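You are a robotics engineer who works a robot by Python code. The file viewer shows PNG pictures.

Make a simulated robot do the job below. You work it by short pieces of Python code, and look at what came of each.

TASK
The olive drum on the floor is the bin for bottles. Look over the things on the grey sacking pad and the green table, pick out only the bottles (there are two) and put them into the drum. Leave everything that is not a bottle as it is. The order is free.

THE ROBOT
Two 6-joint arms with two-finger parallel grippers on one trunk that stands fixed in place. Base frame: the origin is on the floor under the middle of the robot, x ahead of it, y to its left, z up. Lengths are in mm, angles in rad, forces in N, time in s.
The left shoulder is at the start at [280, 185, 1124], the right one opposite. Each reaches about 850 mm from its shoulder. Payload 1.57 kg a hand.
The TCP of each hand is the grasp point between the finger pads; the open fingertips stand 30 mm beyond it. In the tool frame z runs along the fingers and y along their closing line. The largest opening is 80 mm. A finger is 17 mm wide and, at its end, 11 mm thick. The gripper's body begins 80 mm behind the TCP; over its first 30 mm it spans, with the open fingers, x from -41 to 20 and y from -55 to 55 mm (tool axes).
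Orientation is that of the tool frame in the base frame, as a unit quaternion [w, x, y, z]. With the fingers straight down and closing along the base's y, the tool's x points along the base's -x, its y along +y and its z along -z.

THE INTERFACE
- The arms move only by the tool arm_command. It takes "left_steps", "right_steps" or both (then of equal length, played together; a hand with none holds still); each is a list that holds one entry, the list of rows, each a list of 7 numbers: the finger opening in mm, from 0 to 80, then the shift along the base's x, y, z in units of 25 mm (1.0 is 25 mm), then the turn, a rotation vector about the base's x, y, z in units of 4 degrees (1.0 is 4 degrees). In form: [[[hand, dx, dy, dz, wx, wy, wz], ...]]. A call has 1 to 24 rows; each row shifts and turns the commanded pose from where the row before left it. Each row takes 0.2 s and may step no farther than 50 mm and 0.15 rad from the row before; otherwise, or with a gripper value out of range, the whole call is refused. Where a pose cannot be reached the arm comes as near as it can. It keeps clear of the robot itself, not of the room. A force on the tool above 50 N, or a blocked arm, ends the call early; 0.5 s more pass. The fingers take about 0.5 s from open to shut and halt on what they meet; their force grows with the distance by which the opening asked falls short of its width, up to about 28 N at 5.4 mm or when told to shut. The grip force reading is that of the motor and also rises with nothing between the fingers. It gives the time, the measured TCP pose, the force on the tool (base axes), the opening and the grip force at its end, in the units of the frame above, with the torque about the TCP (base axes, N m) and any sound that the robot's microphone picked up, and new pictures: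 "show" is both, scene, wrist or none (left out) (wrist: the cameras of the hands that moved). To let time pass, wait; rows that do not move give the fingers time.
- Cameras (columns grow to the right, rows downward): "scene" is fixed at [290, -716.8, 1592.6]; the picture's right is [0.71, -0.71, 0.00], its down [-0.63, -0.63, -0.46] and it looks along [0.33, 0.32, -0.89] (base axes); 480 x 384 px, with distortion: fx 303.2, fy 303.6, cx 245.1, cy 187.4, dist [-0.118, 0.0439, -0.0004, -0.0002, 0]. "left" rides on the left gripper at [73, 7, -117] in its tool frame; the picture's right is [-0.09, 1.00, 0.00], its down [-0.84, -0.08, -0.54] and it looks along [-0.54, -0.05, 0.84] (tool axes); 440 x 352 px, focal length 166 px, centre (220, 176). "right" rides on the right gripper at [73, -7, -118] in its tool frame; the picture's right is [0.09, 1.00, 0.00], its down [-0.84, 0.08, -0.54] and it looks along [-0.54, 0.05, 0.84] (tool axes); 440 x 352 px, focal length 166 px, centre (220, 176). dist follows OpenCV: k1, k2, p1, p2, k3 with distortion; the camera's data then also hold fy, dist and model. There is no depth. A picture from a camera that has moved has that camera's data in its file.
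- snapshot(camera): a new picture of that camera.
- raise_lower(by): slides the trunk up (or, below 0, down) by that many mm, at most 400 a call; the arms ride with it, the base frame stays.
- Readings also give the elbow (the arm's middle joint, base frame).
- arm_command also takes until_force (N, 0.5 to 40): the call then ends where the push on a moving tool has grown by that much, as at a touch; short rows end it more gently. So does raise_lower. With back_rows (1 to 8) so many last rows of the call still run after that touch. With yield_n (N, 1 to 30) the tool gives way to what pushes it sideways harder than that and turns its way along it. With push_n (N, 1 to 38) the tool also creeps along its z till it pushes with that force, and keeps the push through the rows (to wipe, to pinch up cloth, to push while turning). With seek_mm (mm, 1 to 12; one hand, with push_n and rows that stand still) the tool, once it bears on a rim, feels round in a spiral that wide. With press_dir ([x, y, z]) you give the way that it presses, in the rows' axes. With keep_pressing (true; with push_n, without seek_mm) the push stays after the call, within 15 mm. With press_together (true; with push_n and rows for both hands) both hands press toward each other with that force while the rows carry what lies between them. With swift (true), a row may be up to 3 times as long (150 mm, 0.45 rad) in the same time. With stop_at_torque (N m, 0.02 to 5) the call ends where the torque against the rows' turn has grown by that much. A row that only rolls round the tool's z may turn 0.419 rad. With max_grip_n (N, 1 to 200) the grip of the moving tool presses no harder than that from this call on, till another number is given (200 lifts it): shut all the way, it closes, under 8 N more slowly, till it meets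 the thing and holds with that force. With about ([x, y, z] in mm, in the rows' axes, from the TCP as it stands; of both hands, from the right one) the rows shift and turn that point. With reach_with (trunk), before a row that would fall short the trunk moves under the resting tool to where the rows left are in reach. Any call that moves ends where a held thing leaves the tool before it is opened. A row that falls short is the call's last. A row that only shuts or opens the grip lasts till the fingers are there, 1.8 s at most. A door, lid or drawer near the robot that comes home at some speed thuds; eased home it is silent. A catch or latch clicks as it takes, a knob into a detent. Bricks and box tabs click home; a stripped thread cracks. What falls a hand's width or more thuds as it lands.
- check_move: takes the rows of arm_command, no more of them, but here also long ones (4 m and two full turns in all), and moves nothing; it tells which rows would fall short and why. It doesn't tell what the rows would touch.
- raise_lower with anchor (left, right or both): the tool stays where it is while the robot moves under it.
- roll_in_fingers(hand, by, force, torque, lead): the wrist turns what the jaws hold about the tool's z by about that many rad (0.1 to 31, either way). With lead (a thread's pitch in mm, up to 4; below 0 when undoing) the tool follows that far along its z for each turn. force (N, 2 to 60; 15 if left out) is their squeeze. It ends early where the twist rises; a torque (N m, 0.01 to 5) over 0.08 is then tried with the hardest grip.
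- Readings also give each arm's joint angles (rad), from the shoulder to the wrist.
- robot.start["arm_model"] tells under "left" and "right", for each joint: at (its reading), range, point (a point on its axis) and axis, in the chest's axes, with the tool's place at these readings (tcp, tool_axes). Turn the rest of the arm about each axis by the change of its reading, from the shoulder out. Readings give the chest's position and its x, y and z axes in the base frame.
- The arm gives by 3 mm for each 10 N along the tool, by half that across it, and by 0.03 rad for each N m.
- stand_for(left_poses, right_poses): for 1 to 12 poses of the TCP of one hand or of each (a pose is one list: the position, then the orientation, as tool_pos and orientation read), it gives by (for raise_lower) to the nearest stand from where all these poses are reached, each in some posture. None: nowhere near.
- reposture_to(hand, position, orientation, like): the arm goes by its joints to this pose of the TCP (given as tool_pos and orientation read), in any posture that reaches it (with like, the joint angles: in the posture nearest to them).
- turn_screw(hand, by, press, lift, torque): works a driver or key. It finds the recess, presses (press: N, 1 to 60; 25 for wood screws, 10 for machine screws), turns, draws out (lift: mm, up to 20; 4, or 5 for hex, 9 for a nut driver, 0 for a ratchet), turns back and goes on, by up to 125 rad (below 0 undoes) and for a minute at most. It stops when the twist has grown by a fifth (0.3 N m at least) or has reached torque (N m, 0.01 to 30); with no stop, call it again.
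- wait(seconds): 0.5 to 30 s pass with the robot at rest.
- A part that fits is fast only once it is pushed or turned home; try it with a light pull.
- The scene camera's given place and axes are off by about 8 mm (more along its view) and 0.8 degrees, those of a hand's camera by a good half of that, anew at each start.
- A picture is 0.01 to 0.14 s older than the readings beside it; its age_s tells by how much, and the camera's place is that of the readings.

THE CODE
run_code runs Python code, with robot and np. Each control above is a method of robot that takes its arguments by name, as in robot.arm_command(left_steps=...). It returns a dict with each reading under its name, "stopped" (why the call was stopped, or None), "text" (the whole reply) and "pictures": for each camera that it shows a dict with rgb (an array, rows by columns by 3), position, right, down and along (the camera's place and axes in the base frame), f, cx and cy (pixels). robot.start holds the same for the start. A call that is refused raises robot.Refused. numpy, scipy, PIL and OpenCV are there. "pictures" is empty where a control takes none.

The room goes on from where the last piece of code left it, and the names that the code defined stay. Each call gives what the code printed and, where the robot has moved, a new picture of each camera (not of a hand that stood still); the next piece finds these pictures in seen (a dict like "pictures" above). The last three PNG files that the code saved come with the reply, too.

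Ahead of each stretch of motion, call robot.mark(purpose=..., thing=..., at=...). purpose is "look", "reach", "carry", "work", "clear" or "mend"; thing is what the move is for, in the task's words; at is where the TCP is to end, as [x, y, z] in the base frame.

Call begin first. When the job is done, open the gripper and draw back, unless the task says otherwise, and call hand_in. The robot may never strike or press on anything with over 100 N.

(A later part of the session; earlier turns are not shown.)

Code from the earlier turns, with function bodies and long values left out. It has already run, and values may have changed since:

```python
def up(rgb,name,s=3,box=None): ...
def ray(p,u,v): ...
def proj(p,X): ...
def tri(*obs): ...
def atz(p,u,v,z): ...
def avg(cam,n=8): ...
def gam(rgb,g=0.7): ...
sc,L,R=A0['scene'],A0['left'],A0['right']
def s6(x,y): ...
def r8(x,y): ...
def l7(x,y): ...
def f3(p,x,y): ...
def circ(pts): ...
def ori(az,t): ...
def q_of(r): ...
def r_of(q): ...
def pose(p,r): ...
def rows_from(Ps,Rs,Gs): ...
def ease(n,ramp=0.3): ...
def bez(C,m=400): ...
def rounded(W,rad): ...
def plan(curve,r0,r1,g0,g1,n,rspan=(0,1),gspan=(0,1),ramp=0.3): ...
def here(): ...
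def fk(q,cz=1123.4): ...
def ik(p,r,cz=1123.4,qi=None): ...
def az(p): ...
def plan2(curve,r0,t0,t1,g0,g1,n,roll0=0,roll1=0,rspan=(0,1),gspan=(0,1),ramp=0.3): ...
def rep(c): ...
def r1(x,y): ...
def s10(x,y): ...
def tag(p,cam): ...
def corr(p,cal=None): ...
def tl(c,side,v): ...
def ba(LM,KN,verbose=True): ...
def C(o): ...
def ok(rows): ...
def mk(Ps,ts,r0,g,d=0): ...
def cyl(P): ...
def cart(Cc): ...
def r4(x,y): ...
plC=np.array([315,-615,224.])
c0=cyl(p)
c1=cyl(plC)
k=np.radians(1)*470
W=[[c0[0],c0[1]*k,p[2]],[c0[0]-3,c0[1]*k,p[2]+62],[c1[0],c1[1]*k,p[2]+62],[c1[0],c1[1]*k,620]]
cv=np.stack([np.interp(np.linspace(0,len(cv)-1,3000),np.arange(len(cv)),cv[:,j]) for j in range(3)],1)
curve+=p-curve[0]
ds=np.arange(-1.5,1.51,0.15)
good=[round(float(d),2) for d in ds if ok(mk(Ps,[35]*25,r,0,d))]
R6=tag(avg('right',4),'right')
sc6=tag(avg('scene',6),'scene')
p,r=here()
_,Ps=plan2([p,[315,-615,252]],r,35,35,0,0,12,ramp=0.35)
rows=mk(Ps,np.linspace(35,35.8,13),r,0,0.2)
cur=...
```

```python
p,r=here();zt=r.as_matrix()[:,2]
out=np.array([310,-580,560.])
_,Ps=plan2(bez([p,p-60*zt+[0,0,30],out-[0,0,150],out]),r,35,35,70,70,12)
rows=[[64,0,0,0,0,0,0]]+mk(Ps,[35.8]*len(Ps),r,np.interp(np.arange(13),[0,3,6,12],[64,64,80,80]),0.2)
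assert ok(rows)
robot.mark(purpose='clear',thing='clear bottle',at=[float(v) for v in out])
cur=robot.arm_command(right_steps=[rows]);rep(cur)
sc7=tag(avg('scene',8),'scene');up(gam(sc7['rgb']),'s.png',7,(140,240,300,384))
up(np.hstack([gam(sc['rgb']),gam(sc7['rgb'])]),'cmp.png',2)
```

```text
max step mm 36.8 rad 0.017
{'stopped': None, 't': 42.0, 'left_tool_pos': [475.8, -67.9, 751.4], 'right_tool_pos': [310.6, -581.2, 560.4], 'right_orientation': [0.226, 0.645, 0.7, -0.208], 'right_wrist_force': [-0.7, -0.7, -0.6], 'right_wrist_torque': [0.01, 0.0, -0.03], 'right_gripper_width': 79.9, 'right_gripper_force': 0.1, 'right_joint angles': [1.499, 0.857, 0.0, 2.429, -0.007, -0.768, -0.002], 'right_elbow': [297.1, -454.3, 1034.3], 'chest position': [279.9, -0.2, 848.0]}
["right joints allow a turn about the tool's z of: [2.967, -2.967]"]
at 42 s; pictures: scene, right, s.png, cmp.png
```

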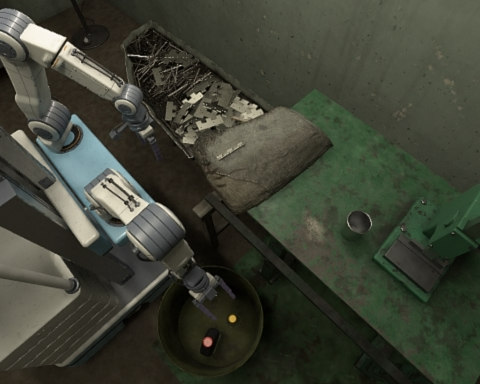

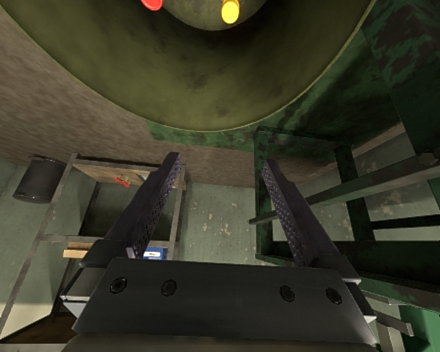

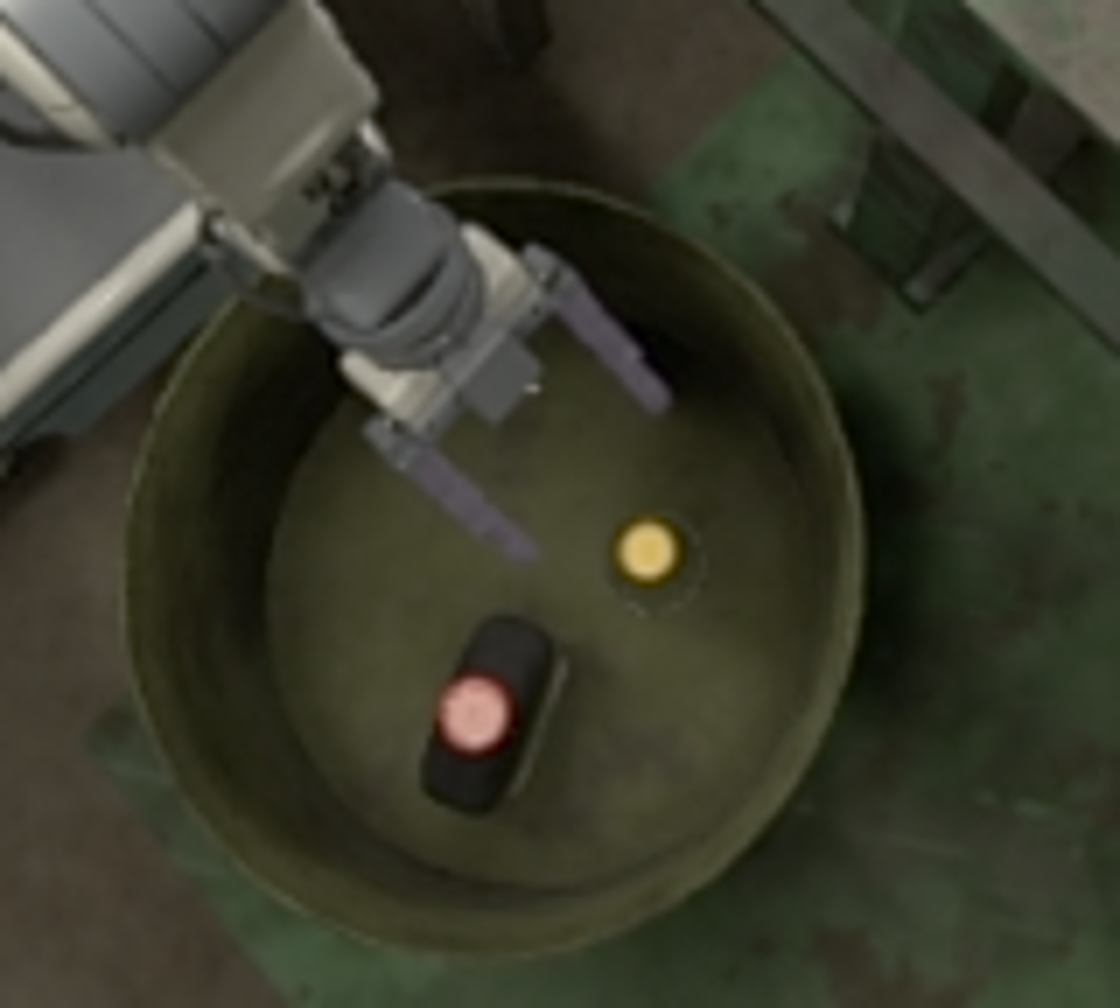

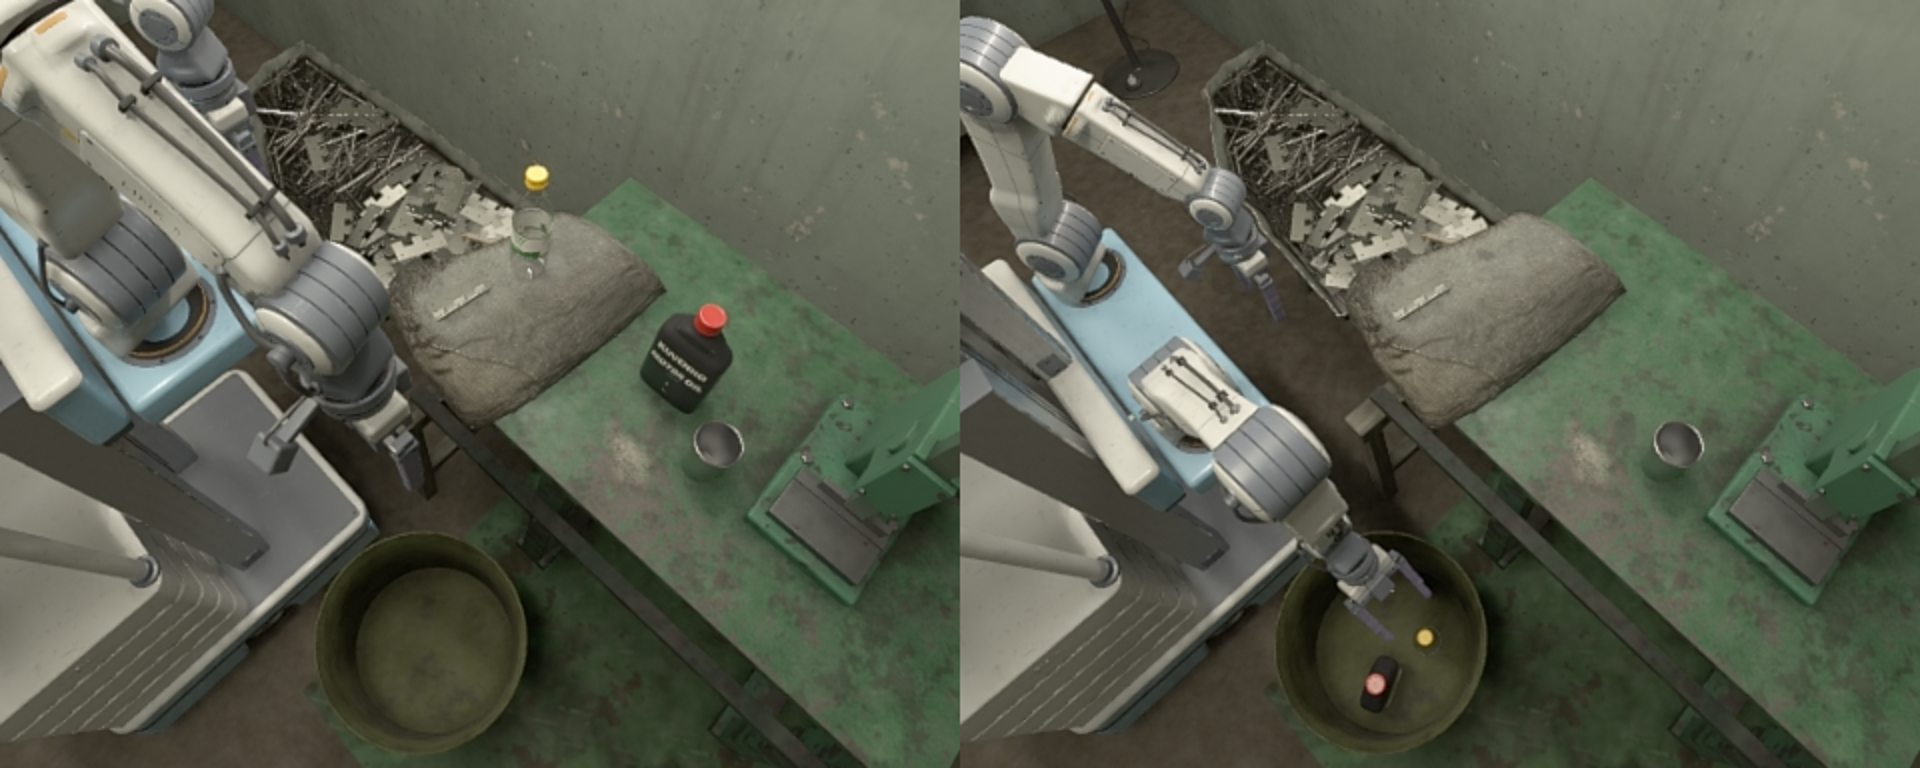

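Request:
hand_in()

```text
Handed in.
```

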